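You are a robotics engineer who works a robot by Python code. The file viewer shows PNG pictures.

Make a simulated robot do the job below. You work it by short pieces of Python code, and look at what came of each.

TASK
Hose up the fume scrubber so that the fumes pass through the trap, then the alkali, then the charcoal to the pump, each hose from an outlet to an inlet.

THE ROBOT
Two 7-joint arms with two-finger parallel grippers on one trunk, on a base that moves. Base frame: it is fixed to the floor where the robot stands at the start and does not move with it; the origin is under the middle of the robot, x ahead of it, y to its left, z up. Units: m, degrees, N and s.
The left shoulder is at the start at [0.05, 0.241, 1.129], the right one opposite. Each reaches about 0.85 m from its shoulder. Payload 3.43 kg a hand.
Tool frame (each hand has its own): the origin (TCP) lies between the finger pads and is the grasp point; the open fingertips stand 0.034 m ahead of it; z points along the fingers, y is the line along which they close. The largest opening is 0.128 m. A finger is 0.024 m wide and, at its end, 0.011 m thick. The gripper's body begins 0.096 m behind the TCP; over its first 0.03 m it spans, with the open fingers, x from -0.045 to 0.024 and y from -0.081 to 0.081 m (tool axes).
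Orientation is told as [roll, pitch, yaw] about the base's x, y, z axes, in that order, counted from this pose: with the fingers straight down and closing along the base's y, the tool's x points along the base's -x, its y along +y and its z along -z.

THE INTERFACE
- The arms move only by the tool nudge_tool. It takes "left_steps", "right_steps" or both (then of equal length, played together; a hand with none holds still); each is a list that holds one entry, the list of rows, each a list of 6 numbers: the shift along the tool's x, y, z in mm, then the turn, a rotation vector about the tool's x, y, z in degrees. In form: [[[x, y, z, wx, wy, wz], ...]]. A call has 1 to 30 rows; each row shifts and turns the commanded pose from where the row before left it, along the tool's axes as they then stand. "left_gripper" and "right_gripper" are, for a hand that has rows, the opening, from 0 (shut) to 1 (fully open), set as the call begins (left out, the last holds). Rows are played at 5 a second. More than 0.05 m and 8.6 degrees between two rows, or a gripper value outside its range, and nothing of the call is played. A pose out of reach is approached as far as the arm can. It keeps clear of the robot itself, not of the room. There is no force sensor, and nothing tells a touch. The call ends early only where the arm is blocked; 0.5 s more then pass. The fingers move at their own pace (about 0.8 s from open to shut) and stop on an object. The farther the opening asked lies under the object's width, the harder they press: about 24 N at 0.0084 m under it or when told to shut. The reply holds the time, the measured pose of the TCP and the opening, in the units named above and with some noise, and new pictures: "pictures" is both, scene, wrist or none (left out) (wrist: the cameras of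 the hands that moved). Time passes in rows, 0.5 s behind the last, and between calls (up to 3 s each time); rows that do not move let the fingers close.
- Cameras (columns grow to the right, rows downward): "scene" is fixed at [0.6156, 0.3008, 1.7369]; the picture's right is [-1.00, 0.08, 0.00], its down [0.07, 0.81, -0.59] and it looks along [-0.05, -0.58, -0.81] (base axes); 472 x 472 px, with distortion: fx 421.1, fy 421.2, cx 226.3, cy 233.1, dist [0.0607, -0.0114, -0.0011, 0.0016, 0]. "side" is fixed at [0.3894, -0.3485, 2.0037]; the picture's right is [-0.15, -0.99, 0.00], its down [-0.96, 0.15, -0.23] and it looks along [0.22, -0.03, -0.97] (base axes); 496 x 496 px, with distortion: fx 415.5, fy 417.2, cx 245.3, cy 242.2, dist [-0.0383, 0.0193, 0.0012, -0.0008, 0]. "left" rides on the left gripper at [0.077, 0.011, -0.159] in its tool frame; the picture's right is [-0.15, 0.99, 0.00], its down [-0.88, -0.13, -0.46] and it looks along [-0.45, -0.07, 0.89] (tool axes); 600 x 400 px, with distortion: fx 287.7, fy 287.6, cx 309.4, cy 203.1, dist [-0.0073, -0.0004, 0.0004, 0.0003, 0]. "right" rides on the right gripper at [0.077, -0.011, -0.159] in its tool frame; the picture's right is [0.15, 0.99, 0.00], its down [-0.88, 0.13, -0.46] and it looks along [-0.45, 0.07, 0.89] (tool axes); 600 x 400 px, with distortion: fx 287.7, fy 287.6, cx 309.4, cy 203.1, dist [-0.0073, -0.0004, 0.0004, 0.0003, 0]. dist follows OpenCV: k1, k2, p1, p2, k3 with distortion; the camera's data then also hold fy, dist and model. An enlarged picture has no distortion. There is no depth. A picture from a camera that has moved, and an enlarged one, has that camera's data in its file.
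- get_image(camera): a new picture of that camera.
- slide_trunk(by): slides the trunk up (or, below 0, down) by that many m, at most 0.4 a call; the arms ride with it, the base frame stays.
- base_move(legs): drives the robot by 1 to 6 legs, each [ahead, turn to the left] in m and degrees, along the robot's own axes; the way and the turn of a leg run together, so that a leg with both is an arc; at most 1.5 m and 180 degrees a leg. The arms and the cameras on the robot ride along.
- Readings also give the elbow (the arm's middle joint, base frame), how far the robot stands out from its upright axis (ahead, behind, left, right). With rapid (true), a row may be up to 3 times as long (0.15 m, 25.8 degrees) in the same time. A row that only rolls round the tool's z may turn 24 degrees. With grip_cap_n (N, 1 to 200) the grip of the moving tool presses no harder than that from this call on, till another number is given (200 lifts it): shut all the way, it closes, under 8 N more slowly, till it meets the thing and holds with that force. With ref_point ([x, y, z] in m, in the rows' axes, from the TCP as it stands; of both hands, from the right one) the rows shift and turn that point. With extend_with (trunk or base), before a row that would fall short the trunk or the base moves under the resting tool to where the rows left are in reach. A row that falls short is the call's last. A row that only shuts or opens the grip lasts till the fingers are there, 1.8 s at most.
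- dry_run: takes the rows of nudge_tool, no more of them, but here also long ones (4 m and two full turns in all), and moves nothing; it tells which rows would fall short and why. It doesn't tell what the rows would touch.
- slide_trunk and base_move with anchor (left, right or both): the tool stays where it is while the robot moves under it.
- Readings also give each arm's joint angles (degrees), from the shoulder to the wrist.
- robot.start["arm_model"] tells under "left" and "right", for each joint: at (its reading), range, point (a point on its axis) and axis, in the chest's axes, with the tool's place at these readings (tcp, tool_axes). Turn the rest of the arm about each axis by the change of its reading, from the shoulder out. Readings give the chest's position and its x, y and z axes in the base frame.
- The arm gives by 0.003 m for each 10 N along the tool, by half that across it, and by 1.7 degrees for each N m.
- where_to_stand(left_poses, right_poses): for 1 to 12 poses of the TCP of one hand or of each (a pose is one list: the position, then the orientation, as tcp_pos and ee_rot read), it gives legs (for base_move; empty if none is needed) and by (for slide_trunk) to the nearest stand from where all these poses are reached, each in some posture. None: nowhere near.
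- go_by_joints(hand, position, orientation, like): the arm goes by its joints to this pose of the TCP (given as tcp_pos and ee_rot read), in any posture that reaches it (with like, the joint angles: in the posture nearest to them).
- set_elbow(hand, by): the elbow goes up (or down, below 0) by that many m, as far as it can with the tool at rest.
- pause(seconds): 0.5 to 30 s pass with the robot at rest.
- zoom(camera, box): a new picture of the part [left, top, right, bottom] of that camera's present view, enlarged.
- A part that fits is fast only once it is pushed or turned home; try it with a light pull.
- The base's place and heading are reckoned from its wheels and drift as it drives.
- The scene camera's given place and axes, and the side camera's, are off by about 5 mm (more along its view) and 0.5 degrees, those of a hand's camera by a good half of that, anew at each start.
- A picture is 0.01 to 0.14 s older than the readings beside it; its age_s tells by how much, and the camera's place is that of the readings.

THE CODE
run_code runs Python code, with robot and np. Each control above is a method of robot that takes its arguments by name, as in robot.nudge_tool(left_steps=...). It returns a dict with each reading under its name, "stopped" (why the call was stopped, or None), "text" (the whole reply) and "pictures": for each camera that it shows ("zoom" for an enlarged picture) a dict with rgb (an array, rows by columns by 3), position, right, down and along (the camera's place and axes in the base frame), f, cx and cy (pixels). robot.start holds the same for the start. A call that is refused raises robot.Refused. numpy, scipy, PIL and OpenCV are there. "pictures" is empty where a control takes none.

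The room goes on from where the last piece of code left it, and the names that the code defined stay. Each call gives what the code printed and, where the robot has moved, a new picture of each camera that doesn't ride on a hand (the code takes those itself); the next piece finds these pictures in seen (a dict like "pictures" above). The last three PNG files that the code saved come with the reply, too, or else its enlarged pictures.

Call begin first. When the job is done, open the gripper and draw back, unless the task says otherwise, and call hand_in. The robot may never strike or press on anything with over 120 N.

Request:
begin()

```text
The code runs in /workdir/runs/start0.
t: 0.0
left_tcp_pos: [0.3004, -0.0521, 1.2135]
left_ee_rot: [-0.1, 0.1, 0.0]
left_finger_gap: 0.1278
left_joint angles: [127.5, -0.4, -70.8, 77.4, -54.5, 112.5, -88.3]
left_elbow: [0.2934, 0.218, 1.3235]
right_tcp_pos: [0.2763, -0.3421, 1.2415]
right_ee_rot: [0.1, 0.1, 0.2]
right_finger_gap: 0.1283
right_joint angles: [5.5, 129.6, 35.6, 98.5, -38.7, 115.2, -147.9]
right_elbow: [0.0438, -0.4746, 1.3364]
trunk travel left (down, up): [-0.3, 0.101]
robot x, y, heading: [0.0014, -0.0004, 0.1]
stands out: [0.362, 0.28, 0.297, 0.547]
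chest position: [-0.0001, 0.0005, 1.1286]
chest axes: [[1.0, 0.0, 0.0], [0.0, 1.0, 0.0], [0.0, 0.0, 1.0]]
at 0 s; pictures: scene, side
```

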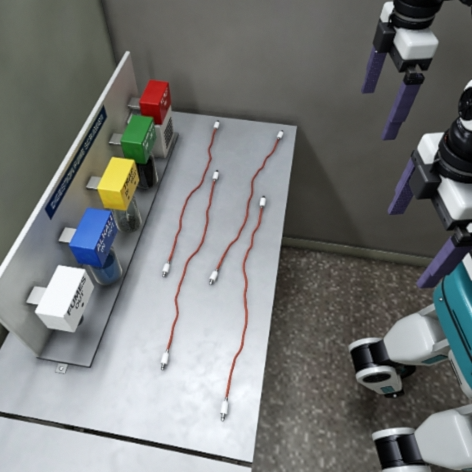

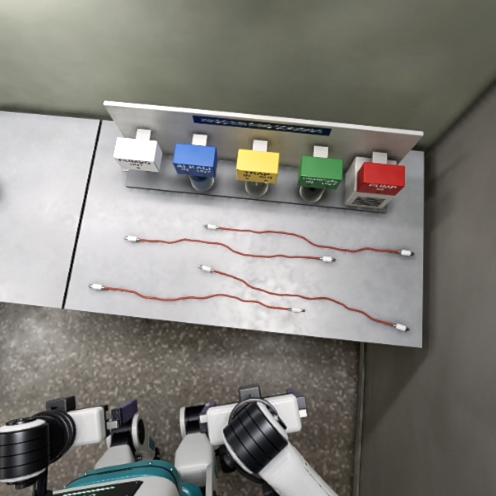

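```python
import json
print(robot.start.keys())
print(robot.start['arm_model'])
from PIL import Image
def save(p,name): Image.fromarray(p['rgb']).save(name)
r=robot.zoom(camera='side',box=[100,90,270,260]); print(r['text']); save(r['pictures']['zoom'],'a.png')
r=robot.zoom(camera='side',box=[260,100,430,270]); save(r['pictures']['zoom'],'b.png')
r=robot.zoom(camera='scene',box=[0,150,200,350]); save(r['pictures']['zoom'],'c.png')
print({k:v for k,v in r['pictures']['zoom'].items() if k!='rgb'}, r['pictures']['zoom']['rgb'].shape)
```

```text
dict_keys(['stopped', 'text', 't', 'left_tcp_pos', 'left_ee_rot', 'left_finger_gap', 'left_joint angles', 'left_elbow', 'right_tcp_pos', 'right_ee_rot', 'right_finger_gap', 'right_joint angles', 'right_elbow', 'trunk travel left (down, up)', 'robot x, y, heading', 'stands out', 'chest position', 'chest axes', 'pictures', 'arm_model'])
{'left': {'at': [127.46, -0.42, -70.78, 77.37, -54.46, 112.52, -88.28], 'range': [[-66.0, 170.0], [-23.0, 147.0], [-147.0, 147.0], [2.0, 144.0], [-164.0, 164.0], [-115.0, 115.0], [-172.0, 172.0]], 'point': [[0.05, 0.1767, 0.0], [0.05, 0.2411, 0.0], [0.1238, 0.2405, 0.0566], [0.292, 0.22, 0.1937], [0.3057, 0.1354, 0.2413], [0.3002, -0.0529, 0.3196], [0.3002, -0.053, 0.2646]], 'axis': [[0.0, -1.0, 0.0], [-0.6082, 0.0, 0.7938], [-0.7938, 0.0073, -0.6081], [0.5723, -0.3292, -0.751], [0.0272, 0.923, -0.3839], [0.9996, -0.0292, 0.0006], [-0.0006, 0.001, 1.0]], 'slides': [False, False, False, False, False, False, False], 'tcp': [0.3003, -0.0531, 0.0836], 'tool_axes': [[-1.0, -0.0009, -0.0006], [-0.0008, 1.0, -0.001], [0.0006, -0.001, -1.0]]}, 'right': {'at': [5.53, 129.56, 35.6, 98.51, -38.69, 115.16, -147.91], 'range': [[-66.0, 170.0], [-23.0, 147.0], [-147.0, 147.0], [2.0, 144.0], [-164.0, 164.0], [-115.0,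 115.0], [-172.0, 172.0]], 'point': [[0.05, -0.1768, 0.0], [0.05, -0.2412, 0.0], [0.0443, -0.3128, 0.059], [0.0463, -0.4727, 0.207], [0.1209, -0.4407, 0.262], [0.2774, -0.3426, 0.3488], [0.2773, -0.3425, 0.2938]], 'axis': [[0.0, -1.0, 0.0], [-0.9953, 0.0, -0.0964], [-0.0614, -0.7709, 0.6339], [-0.6398, 0.5179, 0.5678], [0.7667, 0.4808, 0.4255], [-0.5324, 0.8465, 0.0027], [-0.0012, 0.0025, -1.0]], 'slides': [False, False, False, False, False, False, False], 'tcp': [0.2771, -0.3421, 0.1128], 'tool_axes': [[-1.0, -0.0012, 0.0012], [-0.0012, 1.0, 0.0025], [-0.0012, 0.0025, -1.0]]}}
2.89 times; it has an f, cx and cy of its own
{'position': array([0.6156, 0.3008, 1.7369]), 'right': array([-0.9967,  0.0817,  0.    ]), 'down': array([ 0.0662,  0.8081, -0.5853]), 'along': array([-0.0478, -0.5834, -0.8108]), 'f': 997.5, 'cx': 531.5, 'cy': 196.1, 'age_s': 0.124} (472, 472, 3)
at 0 s; pictures: a.png, b.png, c.png
```

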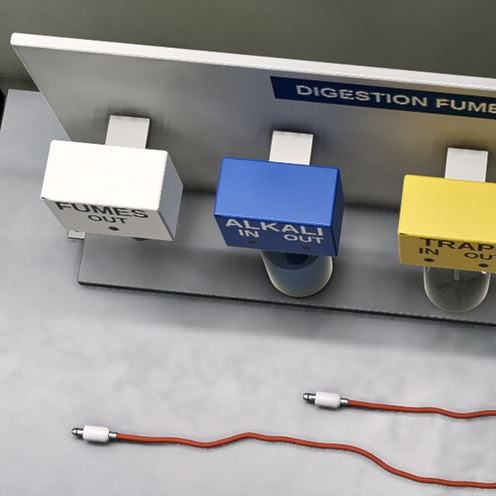

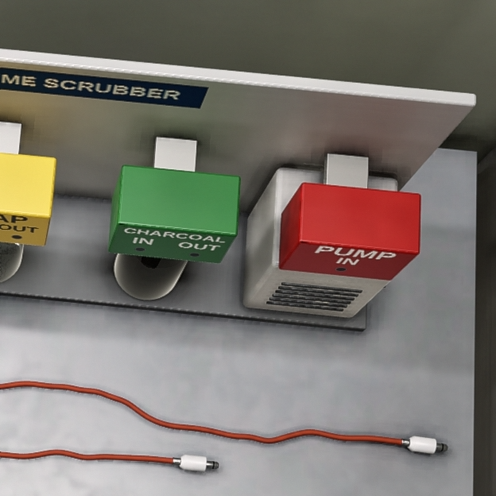

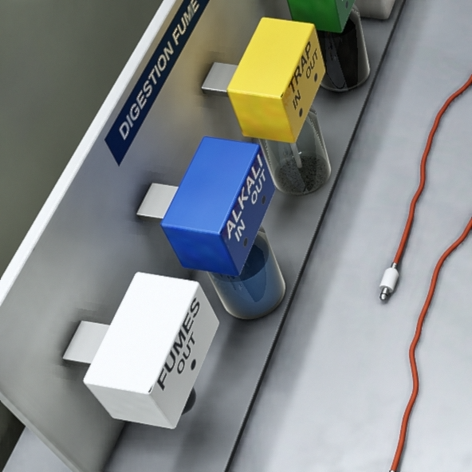

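```python
import cv2
from scipy.spatial.transform import Rotation as Rot
np.set_printoptions(precision=4,suppress=True,linewidth=150)
print({k:(v if k!='rgb' else v.shape) for k,v in robot.start['pictures']['side'].items()})
def ray(p,u,v):
    fx=p['f']; fy=p.get('fy',fx)
    if p.get('dist') is not None:
        K=np.array([[fx,0,p['cx']],[0,fy,p['cy']],[0,0,1]])
        xy=cv2.undistortPoints(np.array([[[u,v]]],float),K,np.array(p['dist'],float))[0,0]
    else: xy=[(u-p['cx'])/fx,(v-p['cy'])/fy]
    d=np.array(p['right'])*xy[0]+np.array(p['down'])*xy[1]+np.array(p['along'])
    return np.array(p['position']),d/np.linalg.norm(d)
def tri(*obs):
    A=np.zeros((3,3));b=np.zeros(3);rs=[]
    for p,u,v in obs:
        o,d=ray(p,u,v);M=np.eye(3)-np.outer(d,d);A+=M;b+=M@o;rs.append((o,M))
    x=np.linalg.solve(A,b)
    return x,[round(float(np.linalg.norm(M@(x-o)))*1000,1) for o,M in rs]
def onz(p,u,v,z):
    o,d=ray(p,u,v);return o+d*(z-o[2])/d[2]
def proj(p,X):
    q=np.array(X)-np.array(p['position']);c=np.array([q@p['right'],q@p['down'],q@p['along']])
    fx=p['f']; fy=p.get('fy',fx)
    K=np.array([[fx,0,p['cx']],[0,fy,p['cy']],[0,0,1]])
    return cv2.projectPoints(c[None],np.zeros(3),np.zeros(3),K,np.array(p.get('dist') if p.get('dist') is not None else np.zeros(5),float))[0][0,0]
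S=robot.start['pictures']['side'];C=robot.start['pictures']['scene']
pl={'A1':((212,227),(166,268)),'A2':((406,253),(216,125)),'B1':((132,238),(165,359)),'B2':((327,259),(215,176)),'C1':((207,268),(214,276)),'C2':((401,327),(280,135)),'D1':((97,286),(225,407)),'D2':((297,310),(263,202))}
for k,(a,b) in pl.items(): print(k,tri((S,*a),(C,*b)))
za=robot.zoom(camera='side',box=[100,90,270,260])['pictures']['zoom']
zc=robot.zoom(camera='scene',box=[0,150,200,350])['pictures']['zoom']
print('fumes',tri((za,113,228),(zc,193,365)))
print('alk in',tri((za,252,242),(zc,245,242)))
print('alk out',tri((za,307,247),(zc,263,200)))
print('trap in',tri((za,431,261),(zc,301,113)))
print('trap out',tri((za,484,265),(zc,316,77)))
print('table corners',tri((S,422,347),(C,297,125)),tri((S,63,308),(C,252,463)))
r=robot.zoom(camera='side',box=[80,215,165,300]); save(r['pictures']['zoom'],'a.png')
r=robot.zoom(camera='scene',box=[155,345,235,425]); save(r['pictures']['zoom'],'b.png')
```

```text
{'position': array([ 0.3894, -0.3485,  2.0037]), 'right': array([-0.1527, -0.9883,  0.    ]), 'down': array([-0.9628,  0.1487, -0.2258]), 'along': array([ 0.2231, -0.0345, -0.9742]), 'f': 415.5, 'cx': 245.3, 'cy': 242.2, 'fy': 417.2, 'dist': array([-0.0383,  0.0193,  0.0012, -0.0008,  0.    ]), 'model': 'radial', 'age_s': 0.12, 'rgb': (496, 496, 3)}
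A1 (array([ 0.7323, -0.2974,  0.766 ]), [3.5, 3.5])
A2 (array([ 0.5607, -0.8748,  0.7575]), [5.3, 5.3])
B1 (array([ 0.7343, -0.0499,  0.7676]), [4.3, 4.3])
B2 (array([ 0.5799, -0.6294,  0.76  ]), [4.7, 4.7])
C1 (array([ 0.6072, -0.2644,  0.7632]), [5.3, 5.3])
C2 (array([ 0.3454, -0.8081,  0.7542]), [6.0, 6.0])
D1 (array([0.6035, 0.0669, 0.7708]), [4.1, 4.1])
D2 (array([ 0.4429, -0.5112,  0.7591]), [5.2, 5.2])
fumes (array([ 0.8884, -0.1236,  0.9253]), [3.6, 3.6])
alk in (array([ 0.8539, -0.2535,  0.9243]), [3.9, 3.9])
alk out (array([ 0.8412, -0.3047,  0.9221]), [4.4, 4.4])
trap in (array([ 0.8101, -0.4201,  0.919 ]), [4.5, 4.5])
trap out (array([ 0.7964, -0.4692,  0.922 ]), [5.2, 5.2])
table corners (array([ 0.2784, -0.8571,  0.7517]), [7.0, 7.0]) (array([0.5562, 0.1751, 0.7626]), [2.8, 2.8])
at 0 s; pictures: a.png, b.png
```

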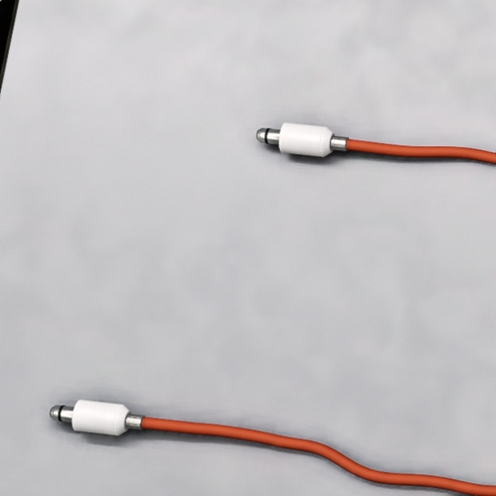

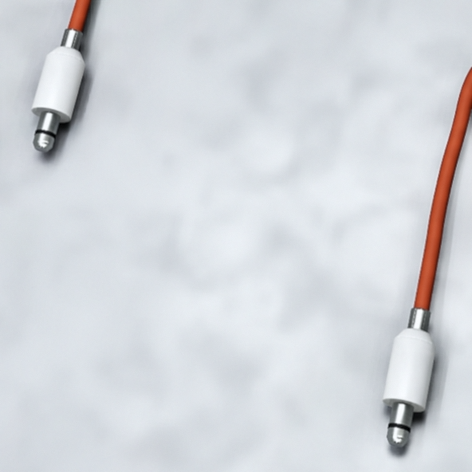

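```python
TH=np.radians(-15.0)
U=np.array([np.cos(TH),np.sin(TH),0]);V=np.array([-np.sin(TH),np.cos(TH),0]);Z=np.array([0,0,1.])
def uv(X): return np.array([X@U,X@V,X[2]])
def W(u,v,z): return u*U+v*V+z*Z
print('wall',uv(onz(S,362,350,0)),uv(onz(S,358,470,0)),uv(onz(C,285,245,0)),uv(onz(C,420,265,0)))
print('wheel', onz(C,350,350,0.15),onz(C,373,440,0.15), onz(S,182,415,0.15),onz(S,110,420,.15))
print('panel top',uv(tri((S,424,132),(C,128,52))[0]))
r=robot.get_image(camera='left');save(r['pictures']['left'],'a.png');print({k:v for k,v in r['pictures']['left'].items() if k!='rgb'})
r=robot.get_image(camera='right');save(r['pictures']['right'],'b.png')
r=robot.zoom(camera='scene',box=[230,230,472,472]); save(r['pictures']['zoom'],'c.png')
print(r['text'])
```

```text
wall [ 0.4734 -0.7863  0.    ] [-0.0443 -0.7952  0.    ] [ 0.4408 -0.7642  0.    ] [-0.1991 -0.764   0.    ]
wheel [ 0.0942 -0.2502  0.15  ] [0.099  0.0598 0.15  ] [ 0.1216 -0.0385  0.15  ] [0.147  0.2633 0.15  ]
panel top [ 1.0139 -0.6344  1.0416]
{'position': array([ 0.2227, -0.0427,  1.371 ]), 'right': array([ 0.1444,  0.9895, -0.0018]), 'down': array([ 0.8801, -0.1276,  0.4573]), 'along': array([ 0.4524, -0.0676, -0.8893]), 'f': 287.7, 'cx': 309.4, 'cy': 203.1, 'fy': 287.6, 'dist': array([-0.0073, -0.0004,  0.0004,  0.0003,  0.    ]), 'model': 'radial', 'age_s': 0.041}
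1.98 times; it has an f, cx and cy of its own
at 0 s; pictures: a.png, b.png, c.png
```

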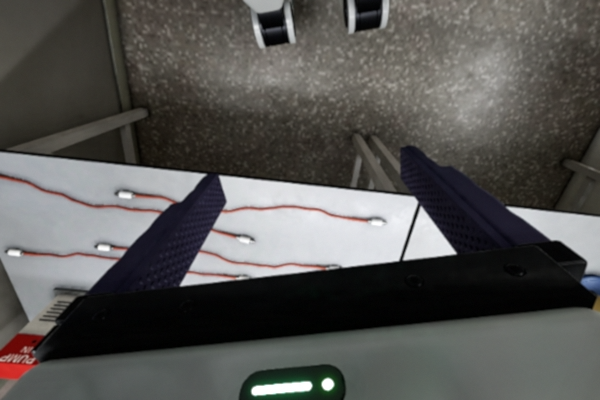

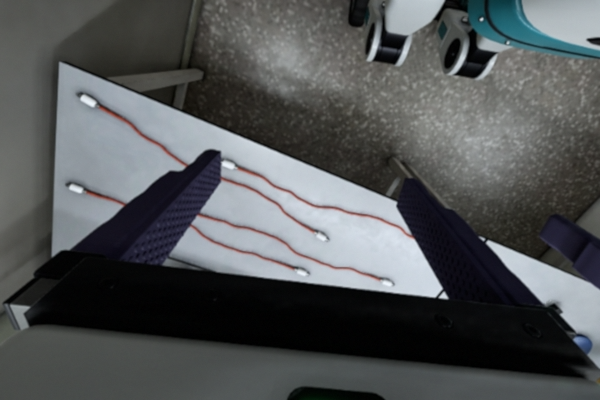

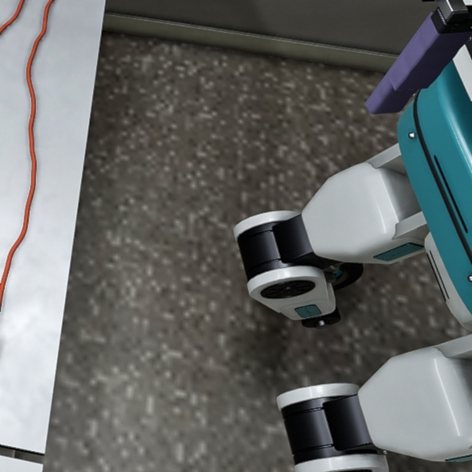

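```python
from scipy.optimize import least_squares
AM=robot.start['arm_model']
def fk(hand,q):
    m=AM[hand];R=np.eye(3);t=np.zeros(3);pts=[]
    for i in range(7):
        p=np.array(m['point'][i]);a=np.array(m['axis'][i]);a=a/np.linalg.norm(a)
        pts.append(R@p+t)
        Ri=Rot.from_rotvec(a*np.radians(q[i]-m['at'][i])).as_matrix()
        t=R@(p-Ri@p)+t;R=R@Ri
    return R@np.array(m['tcp'])+t, R@np.array(m['tool_axes']).T, np.array(pts)
R0=np.diag([-1.,1,-1])
def Rof(e): return Rot.from_euler('xyz',e,degrees=True).as_matrix()@R0
def eof(R): return Rot.from_matrix(R@R0.T).as_euler('xyz',degrees=True)
def Rht(psi,th):
    "psi: heading relative to table forward; th tilt forward"
    a=np.radians(psi)+TH;t=np.radians(th);h=np.array([np.cos(a),np.sin(a),0]);y=np.array([-np.sin(a),np.cos(a),0])
    z=np.sin(t)*h-np.cos(t)*Z
    return np.column_stack([np.cross(y,z),y,z])
def ik(hand,P,R,chest,head,q0,w=0.002):
    Rc=Rot.from_euler('z',head,degrees=True).as_matrix()
    p=Rc.T@(P-chest);Rr=Rc.T@R
    rg=np.array(AM[hand]['range']);q0=np.clip(q0,rg[:,0]+4,rg[:,1]-4)
    def f(q):
        a,b,_=fk(hand,q)
        return np.r_[(a-p)*10,Rot.from_matrix(b@Rr.T).as_rotvec()*2,w*np.radians(q-q0)]
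    s=least_squares(f,q0,bounds=(rg[:,0]+3,rg[:,1]-3),x_scale=50,max_nfev=60)
    a,b,pts=fk(hand,s.x)
    return s.x,np.linalg.norm(s.fun[:6]),(Rc@pts.T).T+chest
for h in ['left','right']:
    a,b,pts=fk(h,AM[h]['at']);print(np.linalg.norm(pts[3]-pts[1]),np.linalg.norm(pts[5]-pts[3]),np.linalg.norm(a-pts[5]))
    print(fk(h,[0,0,0,0,0,0,0]))
print(eof(Rht(0,30)),eof(Rht(90,30)),eof(Rht(-90,30)))
```

```text
0.310691004053867 0.30065338847250667 0.2360001059321796
(array([ 0.05  ,  0.2413, -0.846 ]), array([[-1.    ,  0.    , -0.0001],
       [-0.0001,  1.    ,  0.    ],
       [ 0.0001,  0.    , -1.    ]]), array([[ 0.05  ,  0.1767,  0.    ],
       [ 0.05  ,  0.2411,  0.    ],
       [ 0.05  ,  0.2412, -0.093 ],
       [ 0.07  ,  0.2411, -0.3101],
       [ 0.0501,  0.2412, -0.406 ],
       [ 0.0501,  0.2412, -0.61  ],
       [ 0.0501,  0.2412, -0.665 ]]))
0.31057195623558803 0.3007332040197756 0.23600072033788372
(array([ 0.0501, -0.2414, -0.846 ]), array([[-1.    ,  0.0002,  0.0001],
       [ 0.0002,  1.    , -0.0002],
       [-0.0001, -0.0002, -1.    ]]), array([[ 0.05  , -0.1768,  0.    ],
       [ 0.05  , -0.2412,  0.    ],
       [ 0.05  , -0.2413, -0.093 ],
       [ 0.07  , -0.2413, -0.3099],
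       [ 0.0499, -0.2413, -0.4059],
       [ 0.05  , -0.2413, -0.61  ],
       [ 0.0501, -0.2413, -0.665 ]]))
[ -0. -30. -15.] [  0. -30.  75.] [   0.  -30. -105.]
at 0 s; pictures: none, as the robot has not moved
```

```python
def sols(hand,P,R,chest,head,n=24,seed=0):
    rg=np.array(AM[hand]['range']);rs=np.random.RandomState(seed);out=[]
    for i in range(n):
        q0=rs.uniform(rg[:,0],rg[:,1]);q0[0]=rs.uniform(-20,120);q0[1]=rs.uniform(0,80);q0[2]*=.5
        q,e,pts=ik(hand,P,R,chest,head,q0)
        if e<0.005:
            mg=np.min(np.minimum(q-rg[:,0],rg[:,1]-q))
            out.append((mg,q,uv(pts[3])))
    out.sort(key=lambda x:-x[0]);return out
ch=W(0.22,-0.15,1.129)
for hand,name,P,R in [('right','ins pump',W(0.865,-0.56,0.92),Rht(0,30)),('right','ins trap',W(0.865,-0.2,0.92),Rht(0,30)),
  ('right','pickL A',W(0.784,-0.1,0.78),Rht(90,30)),('right','pickR B',W(0.72,-0.44,0.78),Rht(-90,30)),('right','pickR A',W(0.76,-0.66,0.78),Rht(-90,30)),
  ('left','ins fumes',W(0.865,0.11,0.92),Rht(0,30)),('left','ins trap',W(0.865,-0.2,0.92),Rht(0,30)),('left','pickL B',W(0.72,0.13,0.78),Rht(90,30)),('left','pickR D',W(0.56,-0.36,0.78),Rht(-90,30))]:
    s=sols(hand,P,R,ch,-15,n=10)
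    print(hand,name,len(s))
    for m,q,e in s[:4]: print('   ',round(m),q.round(0),e.round(2))
```

```text
right ins pump 9
    33 [ 58.  47. -36.  76.  54. -82.  13.] [ 0.47 -0.61  1.03]
    30 [ 55.  43. -29.  76.  49. -85.  10.] [ 0.47 -0.6   1.01]
    28 [ 53.  40. -23.  76.  45. -87.   8.] [ 0.47 -0.59  1.  ]
    19 [ 50.  27.  -2.  76.  26. -96.  -4.] [ 0.49 -0.53  0.96]
right ins trap 9
    35 [  83.   13.  -80.   73. -125.   80. -121.] [ 0.57 -0.44  1.1 ]
    31 [ 106.   10. -116.   73.  -96.   59. -112.] [ 0.57 -0.43  1.2 ]
    29 [  76.   12.  -69.   73. -133.   86. -125.] [ 0.57 -0.44  1.06]
    27 [  74.   11.  -65.   73. -137.   88. -127.] [ 0.57 -0.43  1.05]
right pickL A 6
    29 [  85.    6. -113.   54.  -52.   48.  122.] [ 0.58 -0.41  1.09]
    29 [ 62.   6. -64.  54.  78. -71. -52.] [ 0.55 -0.41  0.99]
    28 [ 61.   5. -62.  54.  76. -72. -52.] [ 0.55 -0.4   0.99]
    24 [ 55.   1. -46.  54.  62. -79. -55.] [ 0.53 -0.38  0.96]
right pickR B 7
    28 [  91.   29. -119.   85. -103.   87.  -31.] [ 0.55 -0.53  1.13]
    3 [  31.  -20.   10.   85.  -55. -105.   72.] [ 0.44 -0.29  0.89]
    3 [  59.   31.  -70.   85. -137.  112.  -45.] [ 0.51 -0.54  0.99]
    3 [  31.  -20.   10.   85.  125.  105. -108.] [ 0.44 -0.29  0.89]
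right pickR A 7
    23 [ 44.   3.  27.  66. -44. -92.  59.] [ 0.5  -0.41  0.92]
    18 [  94.   44. -129.   66. -101.   71.  -61.] [ 0.5  -0.59  1.13]
    16 [ 47.  39. -37.  66.  22. -99.  96.] [ 0.46 -0.58  0.97]
    15 [  52.   43.  -49.   66. -149.   97.  -79.] [ 0.46 -0.59  0.99]
left ins fumes 9
    32 [ 106.   41. -115.   85.  -99.   55. -131.] [0.51 0.28 1.19]
    32 [  74.   41.  -66.   85. -122.   78. -140.] [0.51 0.28 1.07]
    31 [  72.   41.  -63.   85. -124.   80. -141.] [0.51 0.28 1.06]
    28 [ 63.  36. -48.  85.  47. -87.  33.] [0.51 0.26 1.02]
left ins trap 9
    18 [  83.   -5.  -79.   55. -128.   80. -120.] [0.58 0.05 1.1 ]
    18 [  81.   -5.  -75.   55. -132.   82. -122.] [0.57 0.04 1.09]
    17 [ 80.  -6. -73.  55.  46. -83.  58.] [0.57 0.04 1.08]
    17 [ 80.  -6. -72.  55.  46. -83.  57.] [0.57 0.04 1.08]
left pickL B 7
    23 [  94.   26. -124.   84.  -99.   84.  -29.] [0.56 0.21 1.14]
    3 [  60.   30.  -72.   84. -136.  112.  -44.] [0.51 0.23 1.  ]
    3 [  31.  -20.    8.   84.  -54. -106.   73.] [ 0.44 -0.01  0.89]
    3 [  31.  -20.    8.   84.  126.  106. -107.] [ 0.44 -0.01  0.89]
left pickR D 8
    20 [ 54.  -3. -80.  89.  55. -69.  -5.] [0.52 0.05 0.95]
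    14 [ 38.  -9. -64.  89.  41. -82. -17.] [0.46 0.03 0.89]
    11 [ 31. -12. -57.  89.  34. -87. -23.] [0.43 0.01 0.88]
    9 [  28.  -14.  -54.   89. -150.   89.  154.] [ 0.42 -0.    0.87]
at 0 s; pictures: none, as the robot has not moved
```

```python
ch=np.array([0,0,1.1286])
for hand,P in [('left',np.array([0.48,0.32,1.05])),('right',np.array([0.48,-0.24,1.05]))]:
    q,e,pts=ik(hand,P,Rof([0,-45,0]),ch,0,np.array([10,35,-30,110,30,-80,0.]))
    print(hand,q.round(0),e,pts[3])
    try:
        r=robot.go_by_joints(hand=hand,position=P.tolist(),orientation=[0,-45,0],like=q.tolist())
        print(r['text'])
    except robot.Refused as ex: print('refused',ex)
```

```text
left [  40.   44.   -3.  131.   48. -112.   32.] 3.348863420889644e-06 [0.2083 0.4567 0.9706]
t: 5.0
left_tcp_pos: [0.479, 0.3189, 1.0501]
left_ee_rot: [0.2, -44.9, -0.4]
left_finger_gap: 0.1278
left_joint angles: [58.4, 72.7, -34.1, 131.1, 64.4, -86.8, 48.7]
left_elbow: [0.1474, 0.5339, 1.0883]
right_tcp_pos: [0.2763, -0.3421, 1.2415]
right_ee_rot: [0.1, 0.1, 0.2]
right_finger_gap: 0.1283
right_joint angles: [5.4, 129.8, 35.8, 98.1, -38.6, 115.4, -148.0]
right_elbow: [0.0474, -0.4726, 1.3351]
trunk travel left (down, up): [-0.3, 0.101]
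robot x, y, heading: [0.0014, -0.0004, 0.1]
stands out: [0.512, 0.28, 0.604, 0.546]
chest position: [-0.0006, 0.0, 1.1273]
chest axes: [[1.0, 0.0, 0.0], [0.0, 1.0, 0.0001], [0.0, -0.0001, 1.0]]
right [  55.   44.  -27.  134.   48. -112.   50.] 7.955312448828104e-06 [ 0.2483 -0.4491  1.0107]
t: 10.2
left_tcp_pos: [0.4803, 0.3199, 1.0498]
left_ee_rot: [0.3, -44.9, -0.5]
left_finger_gap: 0.1278
left_joint angles: [55.5, 71.7, -31.2, 131.2, 63.4, -87.6, 48.2]
left_elbow: [0.1489, 0.5318, 1.0824]
right_tcp_pos: [0.4792, -0.2401, 1.0512]
right_ee_rot: [-0.1, -45.0, 0.0]
right_finger_gap: 0.1283
right_joint angles: [69.5, 56.7, -46.2, 133.7, 56.7, -99.0, 61.1]
right_elbow: [0.2257, -0.4921, 1.0823]
trunk travel left (down, up): [-0.3, 0.101]
robot x, y, heading: [0.0014, -0.0004, 0.1]
stands out: [0.513, 0.28, 0.603, 0.561]
chest position: [-0.0001, -0.0002, 1.1296]
chest axes: [[1.0, 0.0, 0.0], [0.0, 1.0, 0.0], [0.0, 0.0, 1.0]]
at 10 s; pictures: scene, side
```

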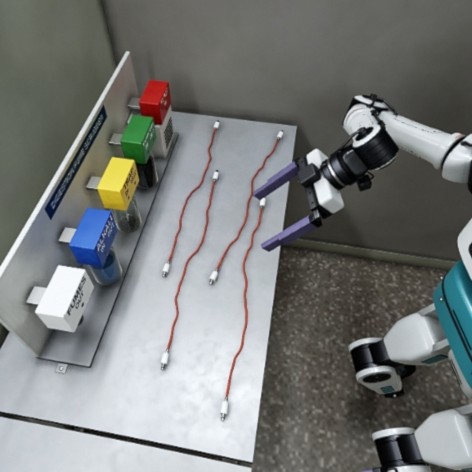

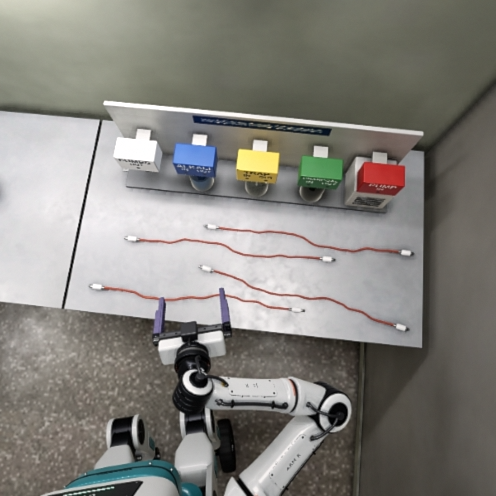

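```python
r=robot.base_move(legs=[[0,-39.4],[0.235,0],[0,24.4]]);print(r['text'])
r=robot.get_image(camera='left');save(r['pictures']['left'],'a.png')
r=robot.get_image(camera='right');save(r['pictures']['right'],'b.png')
```

```text
t: 15.3
left_tcp_pos: [0.7235, 0.0359, 1.0502]
left_ee_rot: [0.1, -45.1, -15.5]
left_finger_gap: 0.1278
left_joint angles: [55.4, 71.7, -31.0, 131.2, 63.4, -87.4, 48.1]
left_elbow: [0.4571, 0.328, 1.0824]
right_tcp_pos: [0.5757, -0.5037, 1.0498]
right_ee_rot: [0.0, -44.9, -15.1]
right_finger_gap: 0.1283
right_joint angles: [69.4, 56.8, -46.1, 133.6, 56.8, -98.9, 60.8]
right_elbow: [0.2619, -0.6817, 1.0762]
trunk travel left (down, up): [-0.301, 0.1]
robot x, y, heading: [0.1767, -0.1463, -15.1]
stands out: [0.513, 0.28, 0.603, 0.561]
chest position: [0.1753, -0.1472, 1.1298]
chest axes: [[0.9652, -0.2617, -0.0001], [0.2617, 0.9652, -0.0001], [0.0001, 0.0001, 1.0]]
at 15 s; pictures: scene, side, a.png, b.png
```

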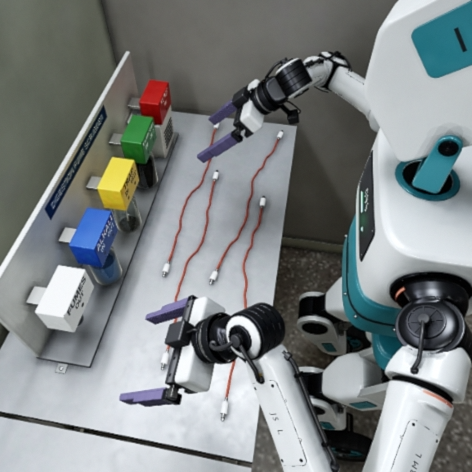

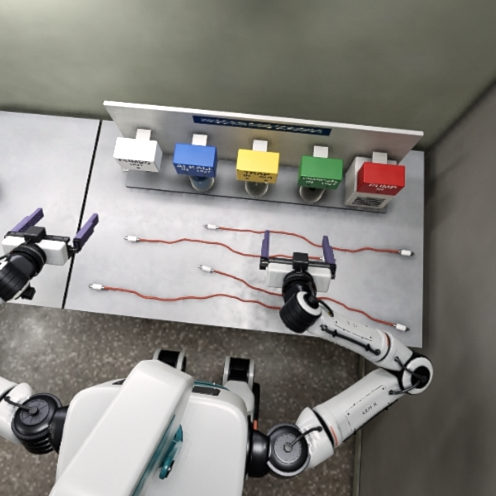

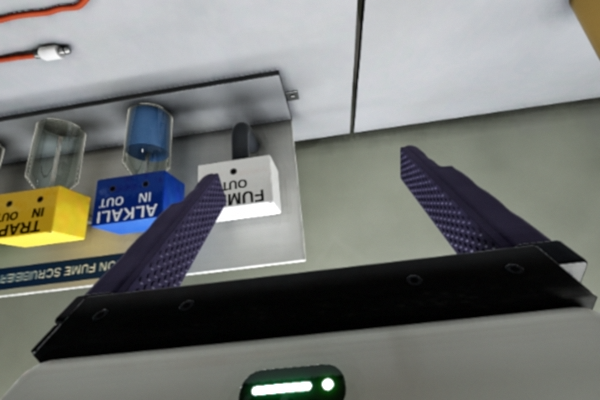

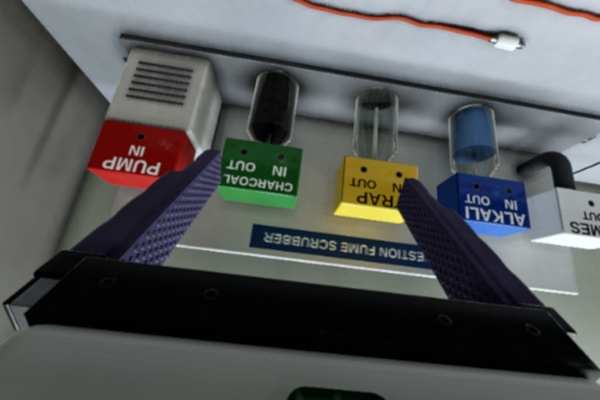

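```python
last={}
def upd(r):
    if 'right_tcp_pos' in r: last.update({k:v for k,v in r.items() if k not in('pictures',)})
    return r
def pose(hand,r=None):
    r=r or last
    return np.array(r[hand+'_tcp_pos'],float),Rof(r[hand+'_ee_rot'])
rs=[upd(robot.pause(seconds=0.5)) for i in range(8)]
print(np.array([np.r_[r['right_tcp_pos'],r['right_ee_rot'],r['robot x, y, heading']] for r in rs]))
ps=[robot.get_image(camera='right') for i in range(5)]
print(ps[0].keys(),ps[0]['text'])
print(np.array([np.r_[p['pictures']['right']['position'],p['pictures']['right']['along'],p['pictures']['right']['right']] for p in ps]))
r=robot.zoom(camera='right',box=[210,120,310,220]); z=r['pictures']['zoom'];print(r['text'],z['rgb'].shape,{k:v for k,v in z.items() if k!='rgb'});save(z,'a.png')
```

```text
[[  0.5758  -0.5037   1.0497   0.1    -44.9    -15.2      0.1767  -0.1463 -15.    ]
 [  0.5758  -0.5036   1.0498   0.1    -44.9    -15.2      0.1767  -0.1463 -15.    ]
 [  0.5758  -0.5036   1.0498   0.1    -44.9    -15.2      0.1767  -0.1463 -15.    ]
 [  0.5758  -0.5036   1.0498   0.1    -44.9    -15.2      0.1767  -0.1463 -15.    ]
 [  0.5758  -0.5036   1.0498   0.1    -44.9    -15.2      0.1767  -0.1463 -15.    ]
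 [  0.5758  -0.5036   1.0498   0.1    -44.9    -15.2      0.1767  -0.1463 -15.    ]
 [  0.5758  -0.5036   1.0498   0.1    -44.9    -15.2      0.1767  -0.1463 -15.    ]
 [  0.5758  -0.5036   1.0498   0.1    -44.9    -15.2      0.1767  -0.1463 -15.    ]]
dict_keys(['stopped', 'text', 'taken', 'pictures']) taken
[[ 0.4105 -0.4724  1.1091  0.9319 -0.1832 -0.3132  0.1583  0.9819 -0.1032]
 [ 0.4105 -0.4724  1.1091  0.9319 -0.1832 -0.3132  0.1583  0.9819 -0.1032]
 [ 0.4105 -0.4724  1.1091  0.9319 -0.1832 -0.3132  0.1583  0.9819 -0.1032]
 [ 0.4105 -0.4724  1.1091  0.9319 -0.1832 -0.3132  0.1583  0.9819 -0.1032]
 [ 0.4105 -0.4724  1.1091  0.9319 -0.1832 -0.3132  0.1583  0.9819 -0.1032]]
3.95 times; it has an f, cx and cy of its own (396, 600, 3) {'position': array([ 0.4105, -0.4724,  1.1091]), 'right': array([ 0.1583,  0.9819, -0.1032]), 'down': array([0.3264, 0.0466, 0.9441]), 'along': array([ 0.9319, -0.1832, -0.3132]), 'f': 1136.4, 'cx': 495.5, 'cy': 328.9, 'age_s': 0.031}
at 19 s; pictures: scene, side, a.png
```

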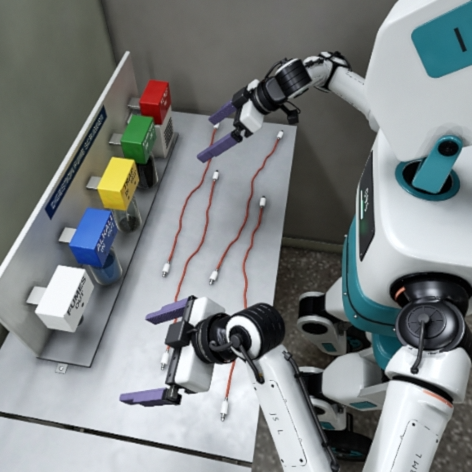

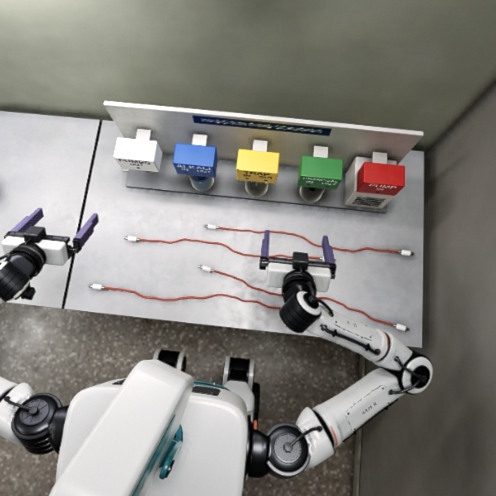

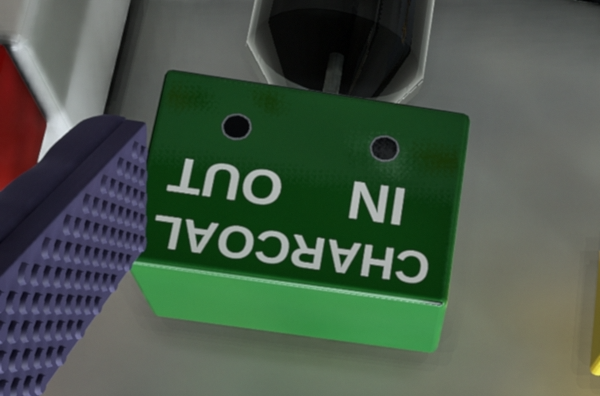

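```python
def mkrows(P0,R0_,P1,R1,step=0.03,ang=6.0,n=None):
    rv=Rot.from_matrix(R0_.T@R1).as_rotvec()
    if n is None: n=max(1,int(np.ceil(max(np.linalg.norm(P1-P0)/step,np.degrees(np.linalg.norm(rv))/ang))))
    rows=[];Rc=R0_.copy();dR=Rot.from_rotvec(rv/n).as_matrix()
    for i in range(n):
        rows.append([float(x) for x in np.r_[Rc.T@(P1-P0)/n*1000,np.degrees(rv/n)]]);Rc=Rc@dR
    return rows
def play(hand,rows,grip=None,**kw):
    r=None
    for i in range(0,len(rows),30):
        a={hand+'_steps':[rows[i:i+30]]}
        if grip is not None:a[hand+'_gripper']=float(grip)
        r=upd(robot.nudge_tool(**a,**kw))
        if r['stopped']: print('STOPPED',r['stopped']);break
    return r
def goto(hand,P,R,step=0.03,ang=6.0,grip=None,fix=0,quiet=False,**kw):
    P0,R0_=pose(hand)
    r=play(hand,mkrows(P0,R0_,P,R,step,ang),grip,**kw)
    for k in range(fix):
        if r['stopped']: break
        P0,R0_=pose(hand)
        if np.linalg.norm(P0-P)<0.0003 and np.degrees(Rot.from_matrix(R0_.T@R).magnitude())<0.25: break
        r=play(hand,mkrows(P0,R0_,P,R,step,ang))
    P0,R0_=pose(hand)
    if not quiet: print(hand,'uvz',uv(P0),'err mm',(uv(P0-P)*1000).round(1),'deg',np.degrees(Rot.from_matrix(R0_@R.T).as_rotvec()).round(1),'gap',last[hand+'_finger_gap'],'q',np.round(last[hand+'_joint angles']),'elb',uv(np.array(last[hand+'_elbow'])).round(2))
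    return r
def img(cam): return robot.get_image(camera=cam)['pictures'][cam]
def zoomat(cam,p,X,half=33):
    u,v=proj(p,X);Hh,Ww=p['rgb'].shape[:2]
    hw=half*Ww/Hh
    l=int(round(np.clip(u-hw,0,Ww-2*hw)));t=int(round(np.clip(v-half,0,Hh-2*half)))
    return robot.zoom(camera=cam,box=[l,t,min(Ww,l+int(round(2*hw))),min(Hh,t+2*half)])['pictures']['zoom']
goto('right',W(0.78,-0.36,0.96),Rht(0,45))
p=img('right');save(p,'a.png')
SK={'F':W(0.89,0.111,0.924),'AI':W(0.89,-0.024,0.923),'AO':W(0.89,-0.076,0.922),'TI':W(0.89,-0.196,0.921),'TO':W(0.89,-0.247,0.921),'CI':W(0.89,-0.367,0.92),'CO':W(0.89,-0.418,0.92),'P':W(0.89,-0.56,0.92)}
for k in SK: print(k,proj(p,SK[k]))
z=zoomat('right',p,SK['CI']);save(z,'b.png');print(proj(z,SK['CI']))
```

```text
right uvz [ 0.781  -0.3601  0.9628] err mm [ 1.  -0.1  2.8] deg [ 0.   0.1 -0.1] gap 0.1283 q [ 59.  54. -52. 116.  43. -80.  51.] elb [ 0.43 -0.58  1.04]
F [712.4413 250.1843]
AI [605.5612 234.9163]
AO [562.0622 228.1872]
TI [457.3863 213.2045]
TO [411.0323 206.9705]
CI [297.6773 190.8388]
CO [247.6965 184.1421]
P [103.264 164.855]
[301.0988 197.0477]
at 21 s; pictures: scene, side, a.png, b.png
```

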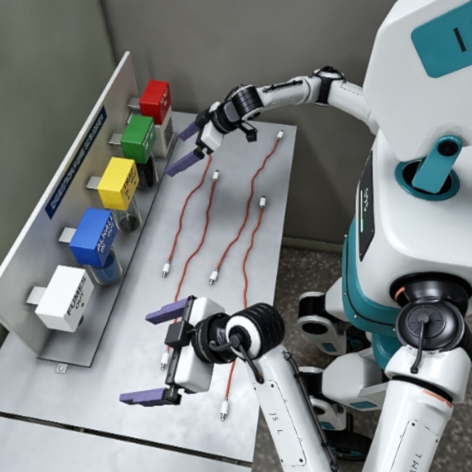

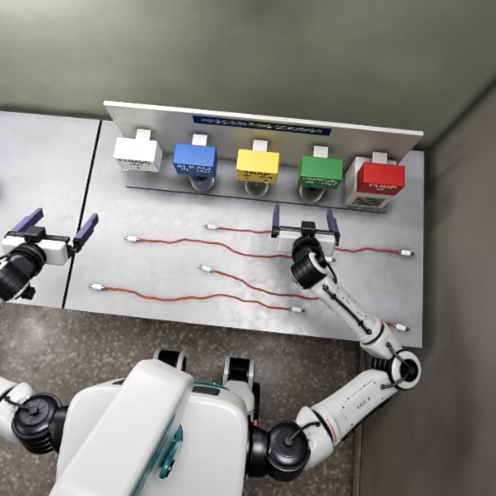

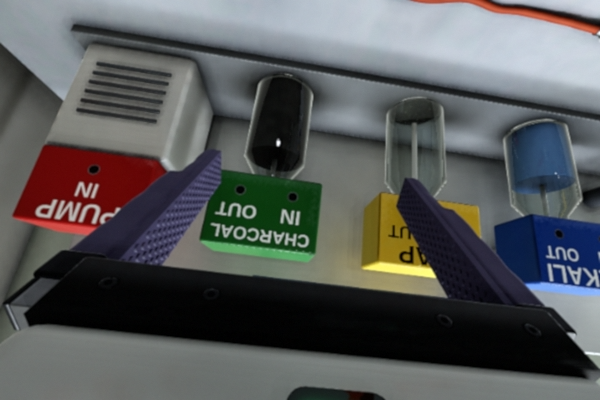

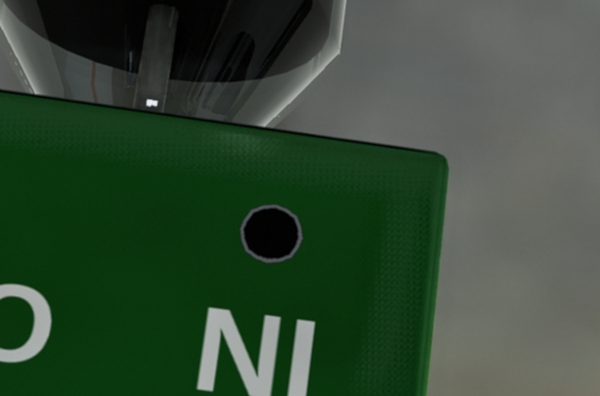

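```python
def findhole(z,X,white=False,rad=110):
    u0,v0=proj(z,X);im=cv2.GaussianBlur(z['rgb'].astype(np.float32),(0,0),1.0)
    d=(X-z['position'])@z['along'];rp=0.0052*z['f']/d
    Hh,Ww=im.shape[:2];yy,xx=np.mgrid[:Hh,:Ww];near=(xx-u0)**2+(yy-v0)**2<(2.2*rp)**2
    if near.sum()<100: return None
    f=im.mean(2) if white else im.max(2)-im.min(2)
    lev=np.percentile(f[near],70);m=(f<(0.75 if white else 0.5)*lev).astype(np.uint8)
    cs,_=cv2.findContours(m,cv2.RETR_LIST,cv2.CHAIN_APPROX_NONE);best=None
    for c in cs:
        if len(c)<30: continue
        (cx,cy),(a,b),an=cv2.fitEllipse(c);A=cv2.contourArea(c)
        if not(0.8<max(a,b)/2/rp<1.45) or min(a,b)<0.3*max(a,b): continue
        if abs(A/(np.pi*a*b/4)-1)>0.04 or cv2.contourArea(cv2.convexHull(c))>1.06*A: continue
        if im[int(np.clip(cy,0,Hh-1)),int(np.clip(cx,0,Ww-1))].max()>90: continue
        dd=np.hypot(cx-u0,cy-v0)
        if dd<rad and (best is None or dd<best[0]): best=(dd,cx,cy,a,b,an)
    return best
OBS=[];TILES=[]
def lookholes(cam,keys=None,rad=110):
    p=img(cam);out=[]
    for k in keys or SK:
        u,v=proj(p,SK[k])
        if not(15<u<585 and 15<v<290) or (SK[k]-p['position'])@p['along']<0.05: continue
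        z=zoomat(cam,p,SK[k]);b=findhole(z,SK[k],k=='F',rad)
        if b is None: continue
        zz={kk:vv for kk,vv in z.items() if kk!='rgb'}
        OBS.append(dict(cam=cam,k=k,z=zz,uv=np.array(b[1:3]),ab=b[3:5],base=tuple(last['robot x, y, heading']),ep=EPOCH))
        t=z['rgb'].copy();cv2.ellipse(t,((b[1],b[2]),(b[3],b[4]),b[5]),(255,0,255),1)
        t=cv2.getRectSubPix(t,(120,120),(b[1],b[2]));TILES.append(t);out.append(k)
    return out
def sheet(ts,name,n=8):
    ts=list(ts)
    while len(ts)%n: ts.append(np.zeros_like(ts[0]))
    Image.fromarray(np.vstack([np.hstack(ts[i:i+n]) for i in range(0,len(ts),n)])).save(name)
EPOCH=0
for k in SK: SK[k]=SK[k]+W(0,-0.005,-0.006)
print(lookholes('right'))
for P,R in [(W(0.82,-0.39,0.935),Rht(0,30)),(W(0.80,-0.42,0.99),Rht(0,25)),(W(0.80,-0.45,0.94),Rht(-20,45)),(W(0.80,-0.30,0.93),Rht(0,50)),(W(0.80,-0.23,0.94),Rht(20,35)),(W(0.82,-0.22,0.935),Rht(0,30)),(W(0.76,-0.2,0.98),Rht(25,45))]:
    goto('right',P,R);print(lookholes('right'))
sheet(TILES,'a.png')
```

```text
['AO', 'CI', 'CO', 'P']
right uvz [ 0.8205 -0.3878  0.931 ] err mm [ 0.5  2.2 -4. ] deg [ 0.  -0.2  0.1] gap 0.1283 q [ 65.  47. -53.  94.  55. -84.  36.] elb [ 0.47 -0.55  1.05]
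['TI', 'CI', 'CO', 'P']
right uvz [ 0.8005 -0.4222  0.9948] err mm [ 0.5 -2.2  4.8] deg [-0.3 -0.2  0.2] gap 0.1283 q [ 74.  49. -52.  91.  64. -94.  31.] elb [ 0.47 -0.56  1.08]
['TI', 'CI', 'CO']
right uvz [ 0.7976 -0.4496  0.9395] err mm [-2.4  0.4 -0.5] deg [ 0.1  0.  -0.1] gap 0.1283 q [ 59.  56. -55. 109.  36. -83.  64.] elb [ 0.42 -0.59  1.04]
['CO', 'P']
right uvz [ 0.8017 -0.2998  0.9288] err mm [ 1.7  0.2 -1.2] deg [-0.   0.2  0.1] gap 0.1283 q [ 58.  45. -60. 113.  29. -78.  59.] elb [ 0.46 -0.55  1.01]
['AI', 'AO', 'TO', 'CI']
right uvz [ 0.7995 -0.2301  0.939 ] err mm [-0.5 -0.1 -1. ] deg [0.2 0.2 0.1] gap 0.1283 q [ 68.  36. -60. 101.  55. -80.  36.] elb [ 0.5  -0.51  1.04]
['AO', 'TI', 'TO', 'CI']
right uvz [ 0.8216 -0.2206  0.9355] err mm [ 1.6 -0.6  0.5] deg [-0.  -0.4 -0.2] gap 0.1283 q [ 72.  25. -63.  90.  47. -92.  54.] elb [ 0.54 -0.45  1.05]
['AI', 'TI', 'TO', 'CO']
right uvz [ 0.7573 -0.2004  0.978 ] err mm [-2.7 -0.4 -2. ] deg [-0.5  0.1  0.1] gap 0.1283 q [ 67.  40. -59. 116.  50. -78.  42.] elb [ 0.49 -0.53  1.04]
['F', 'AI', 'AO', 'TI', 'CI']
at 30 s; pictures: scene, side, a.png
```

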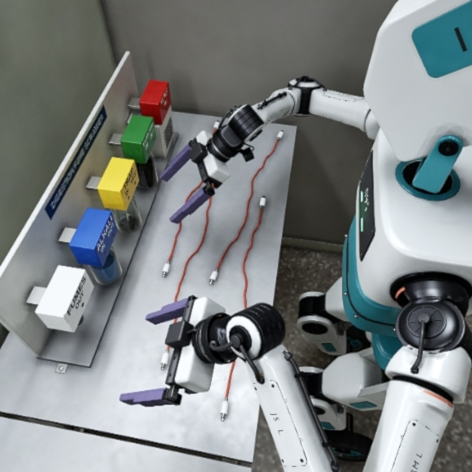

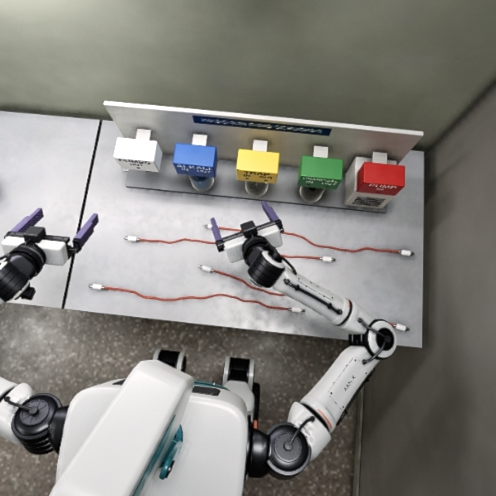

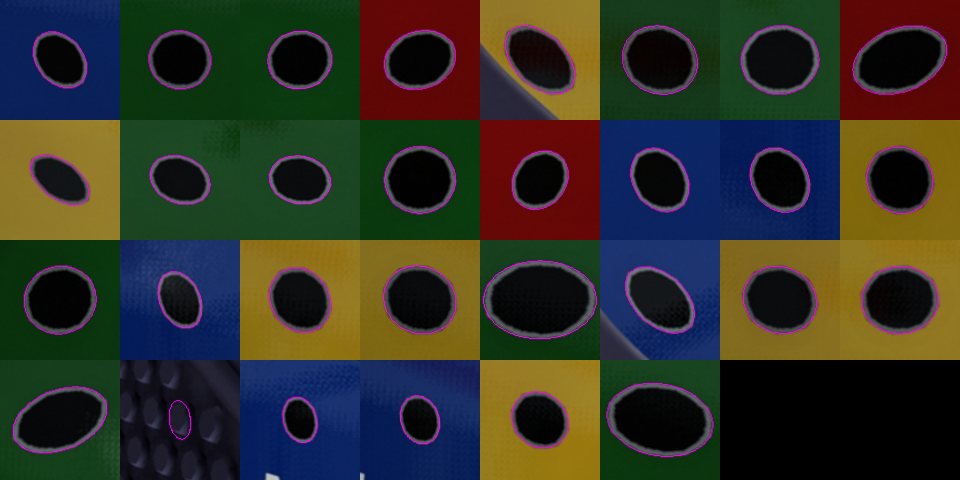

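```python
OBS=[o for o in OBS if o['k']!='F']
def camR(z): return np.column_stack([z['right'],z['down'],z['along']])
CAL={'right':np.zeros(6),'left':np.zeros(6)}
def corr(z,c):
    Rm=camR(z);u_,s_,vt=np.linalg.svd(Rm);Rm=u_@vt
    R2=Rm@Rot.from_rotvec(c[3:]).as_matrix();o=dict(z)
    o['position']=z['position']+Rm@c[:3];o['right'],o['down'],o['along']=R2.T
    return o
def pin(z,X):
    q=X-z['position'];d=q@z['along'];return np.array([z['cx']+z['f']*(q@z['right'])/d,z['cy']+z['f']*(q@z['down'])/d]),d
def BA(obs,cams,verbose=True):
    ks=sorted({o['k'] for o in obs})
    x0=np.r_[np.concatenate([CAL[c] for c in cams]),np.concatenate([SK[k] for k in ks])];nc=6*len(cams)
    def res(x):
        out=[]
        for o in obs:
            c=x[6*cams.index(o['cam']):][:6];X=x[nc+3*ks.index(o['k']):][:3]
            q,d=pin(corr(o['z'],c),X);out+=list((q-o['uv'])*d/o['z']['f']*1000)
        return np.array(out)
    def f(x):
        pr=np.concatenate([np.r_[x[6*i:6*i+3]/0.003,x[6*i+3:6*i+6]/np.radians(.3)] for i in range(len(cams))])
        return np.r_[res(x)/0.4,pr]
    s=least_squares(f,x0,x_scale=0.001,loss='soft_l1',f_scale=2);cov=np.linalg.pinv(s.jac.T@s.jac);sd=np.sqrt(np.diag(cov))
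    rr=res(s.x).reshape(-1,2)
    if verbose:
        for i,c in enumerate(cams): print(c,'cal mm',(s.x[6*i:6*i+3]*1000).round(2),'deg',np.degrees(s.x[6*i+3:6*i+6]).round(2),'sd',(sd[6*i:6*i+3]*1000).round(2),np.degrees(sd[6*i+3:6*i+6]).round(2))
        for i,k in enumerate(ks): print(k,uv(s.x[nc+3*i:][:3]),(sd[nc+3*i:][:3]*1000).round(2))
        print('rms',np.sqrt((rr**2).mean()))
    return {c:s.x[6*i:6*i+6] for i,c in enumerate(cams)},{k:s.x[nc+3*i:][:3] for i,k in enumerate(ks)},rr
cal,sk,rr=BA(OBS,['right'])
for o,e in zip(OBS,rr): print(o['k'],e.round(2),end='; ')
print()
print(uv(pose('right')[0]),last['t'],last['chest position'])
for i in range(3):
    upd(robot.pause(seconds=0.5));print(uv(pose('right')[0]),last['right_ee_rot'],last['t'],last['chest position'])
play('right',[[0,0,0,0,0,0]]);print(uv(pose('right')[0]),last['t'])
```

```text
right cal mm [-1.1  -2.75  1.71] deg [ 0.16  0.08 -0.51] sd [1.21 1.36 0.53] [0.15 0.13 0.08]
AI [ 0.8871 -0.0319  0.9232] [1.9  2.23 1.57]
AO [ 0.8898 -0.0814  0.9227] [2.05 2.04 1.42]
CI [ 0.8852 -0.3722  0.9249] [0.87 1.49 1.32]
CO [ 0.8845 -0.4242  0.925 ] [0.92 1.41 1.34]
P [ 0.8833 -0.5628  0.9259] [2.96 4.23 1.97]
TI [ 0.8842 -0.2029  0.9251] [1.12 1.49 1.27]
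TO [ 0.8851 -0.2546  0.9245] [1.34 1.45 1.44]
rms 0.385637325828605
AO [ 0.16 -0.12]; CI [ 0.29 -0.45]; CO [ 0.26 -0.72]; P [ 0.04 -0.82]; TI [-0.5  -0.21]; CI [-0.21  0.03]; CO [ 0.17 -0.19]; P [0.55 0.14]; TI [ 0.59 -0.15]; CI [0.11 0.39]; CO [ 0.29 -0.  ]; CO [-1.17  0.7 ]; P [-0.72  0.8 ]; AI [-0.08  0.04]; AO [ 0.04 -0.14]; TO [-0.04  0.33]; CI [-0.19  0.29]; AO [-0.07 -0.1 ]; TI [ 0.15 -0.25]; TO [-0.12 -0.61]; CI [ 0.28 -0.4 ]; AI [ 0.59 -0.08]; TI [0.3  0.29]; TO [0.23 0.17]; CO [0.02 0.3 ]; AI [-0.53 -0.14]; AO [-0.2   0.36]; TI [-0.61  0.23]; CI [-0.23  0.14]; 
[ 0.7573 -0.2004  0.978 ] 30.0 [0.1768, -0.1474, 1.13]
[ 0.7572 -0.2005  0.978 ] [-0.6, -44.7, 10.4] 30.5 [0.1767, -0.1474, 1.13]
[ 0.7573 -0.2004  0.978 ] [-0.4, -44.7, 10.2] 31.0 [0.1767, -0.1474, 1.13]
[ 0.7573 -0.2004  0.978 ] [-0.4, -44.7, 10.2] 31.5 [0.1767, -0.1474, 1.13]
[ 0.7573 -0.2004  0.978 ] 31.7
at 32 s; pictures: scene, side
```

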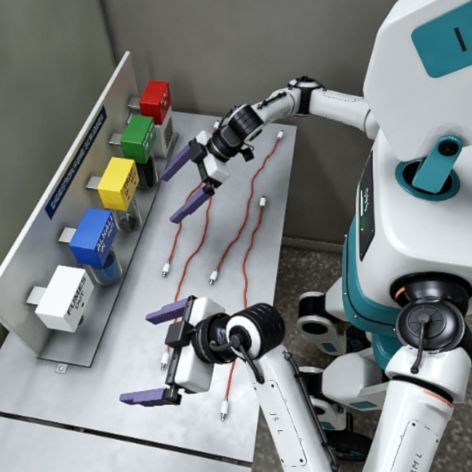

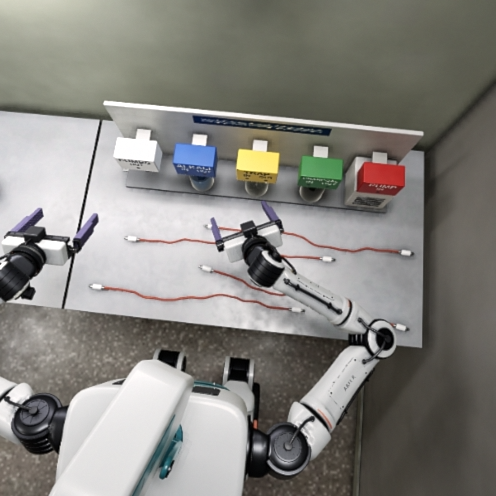

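```python
CAL['right']=cal['right'];SK.update(sk);SK['F']=W(0.886,0.106,0.924)
def Rtool(psi,th,roll): return Rht(psi,th)@Rot.from_euler('z',roll,degrees=True).as_matrix()
TILES=[]
for P,R in [(W(0.76,-0.22,0.96),Rtool(0,50,45)),(W(0.76,-0.30,0.96),Rtool(0,50,0)),(W(0.76,-0.36,0.96),Rtool(0,50,-50)),(W(0.76,-0.42,0.98),Rtool(-25,45,-40))]:
    goto('right',P,R)
    a=uv(pose('right')[0]);t=last['t']
    upd(robot.pause(seconds=1));print('   settle',((uv(pose('right')[0])-a)*1000).round(1),last['chest position'])
    print(lookholes('right',[k for k in SK if k!='F']))
sheet(TILES,'a.png')
```

```text
right uvz [ 0.7607 -0.2192  0.9614] err mm [0.7 0.8 1.4] deg [ 0.1 -0.   0.2] gap 0.1283 q [ 55.  29. -53. 119.  21. -97. 104.] elb [ 0.49 -0.47  0.98]
   settle [ 0.2  0.3 -0.1] [0.1765, -0.147, 1.128]
['AI', 'AO', 'TI', 'TO', 'CI']
right uvz [ 0.7602 -0.3011  0.9604] err mm [ 0.2 -1.1  0.4] deg [-0.   0.1 -0.3] gap 0.1283 q [ 60.  48. -59. 123.  32. -85.  63.] elb [ 0.45 -0.56  1.03]
   settle [-0.1 -0.1  0. ] [0.1769, -0.148, 1.131]
['AI', 'AO', 'TO', 'CI', 'P']
right uvz [ 0.7614 -0.3601  0.9605] err mm [ 1.4 -0.1  0.5] deg [-0.3 -0.1  0.4] gap 0.1283 q [ 67.  62. -67. 124.  39. -72.  12.] elb [ 0.41 -0.61  1.08]
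   settle [-0.1  0.4 -0.1] [0.1769, -0.148, 1.1309]
['TI', 'TO', 'CI', 'CO']
right uvz [ 0.7582 -0.4195  0.9792] err mm [-1.8  0.5 -0.8] deg [0.4 0.2 0.1] gap 0.1283 q [ 70.  56. -62. 118.  40. -95.  35.] elb [ 0.44 -0.59  1.07]
   settle [-0.1  0.2 -0.1] [0.1769, -0.148, 1.1309]
['CI', 'CO', 'P']
at 44 s; pictures: scene, side, a.png
```

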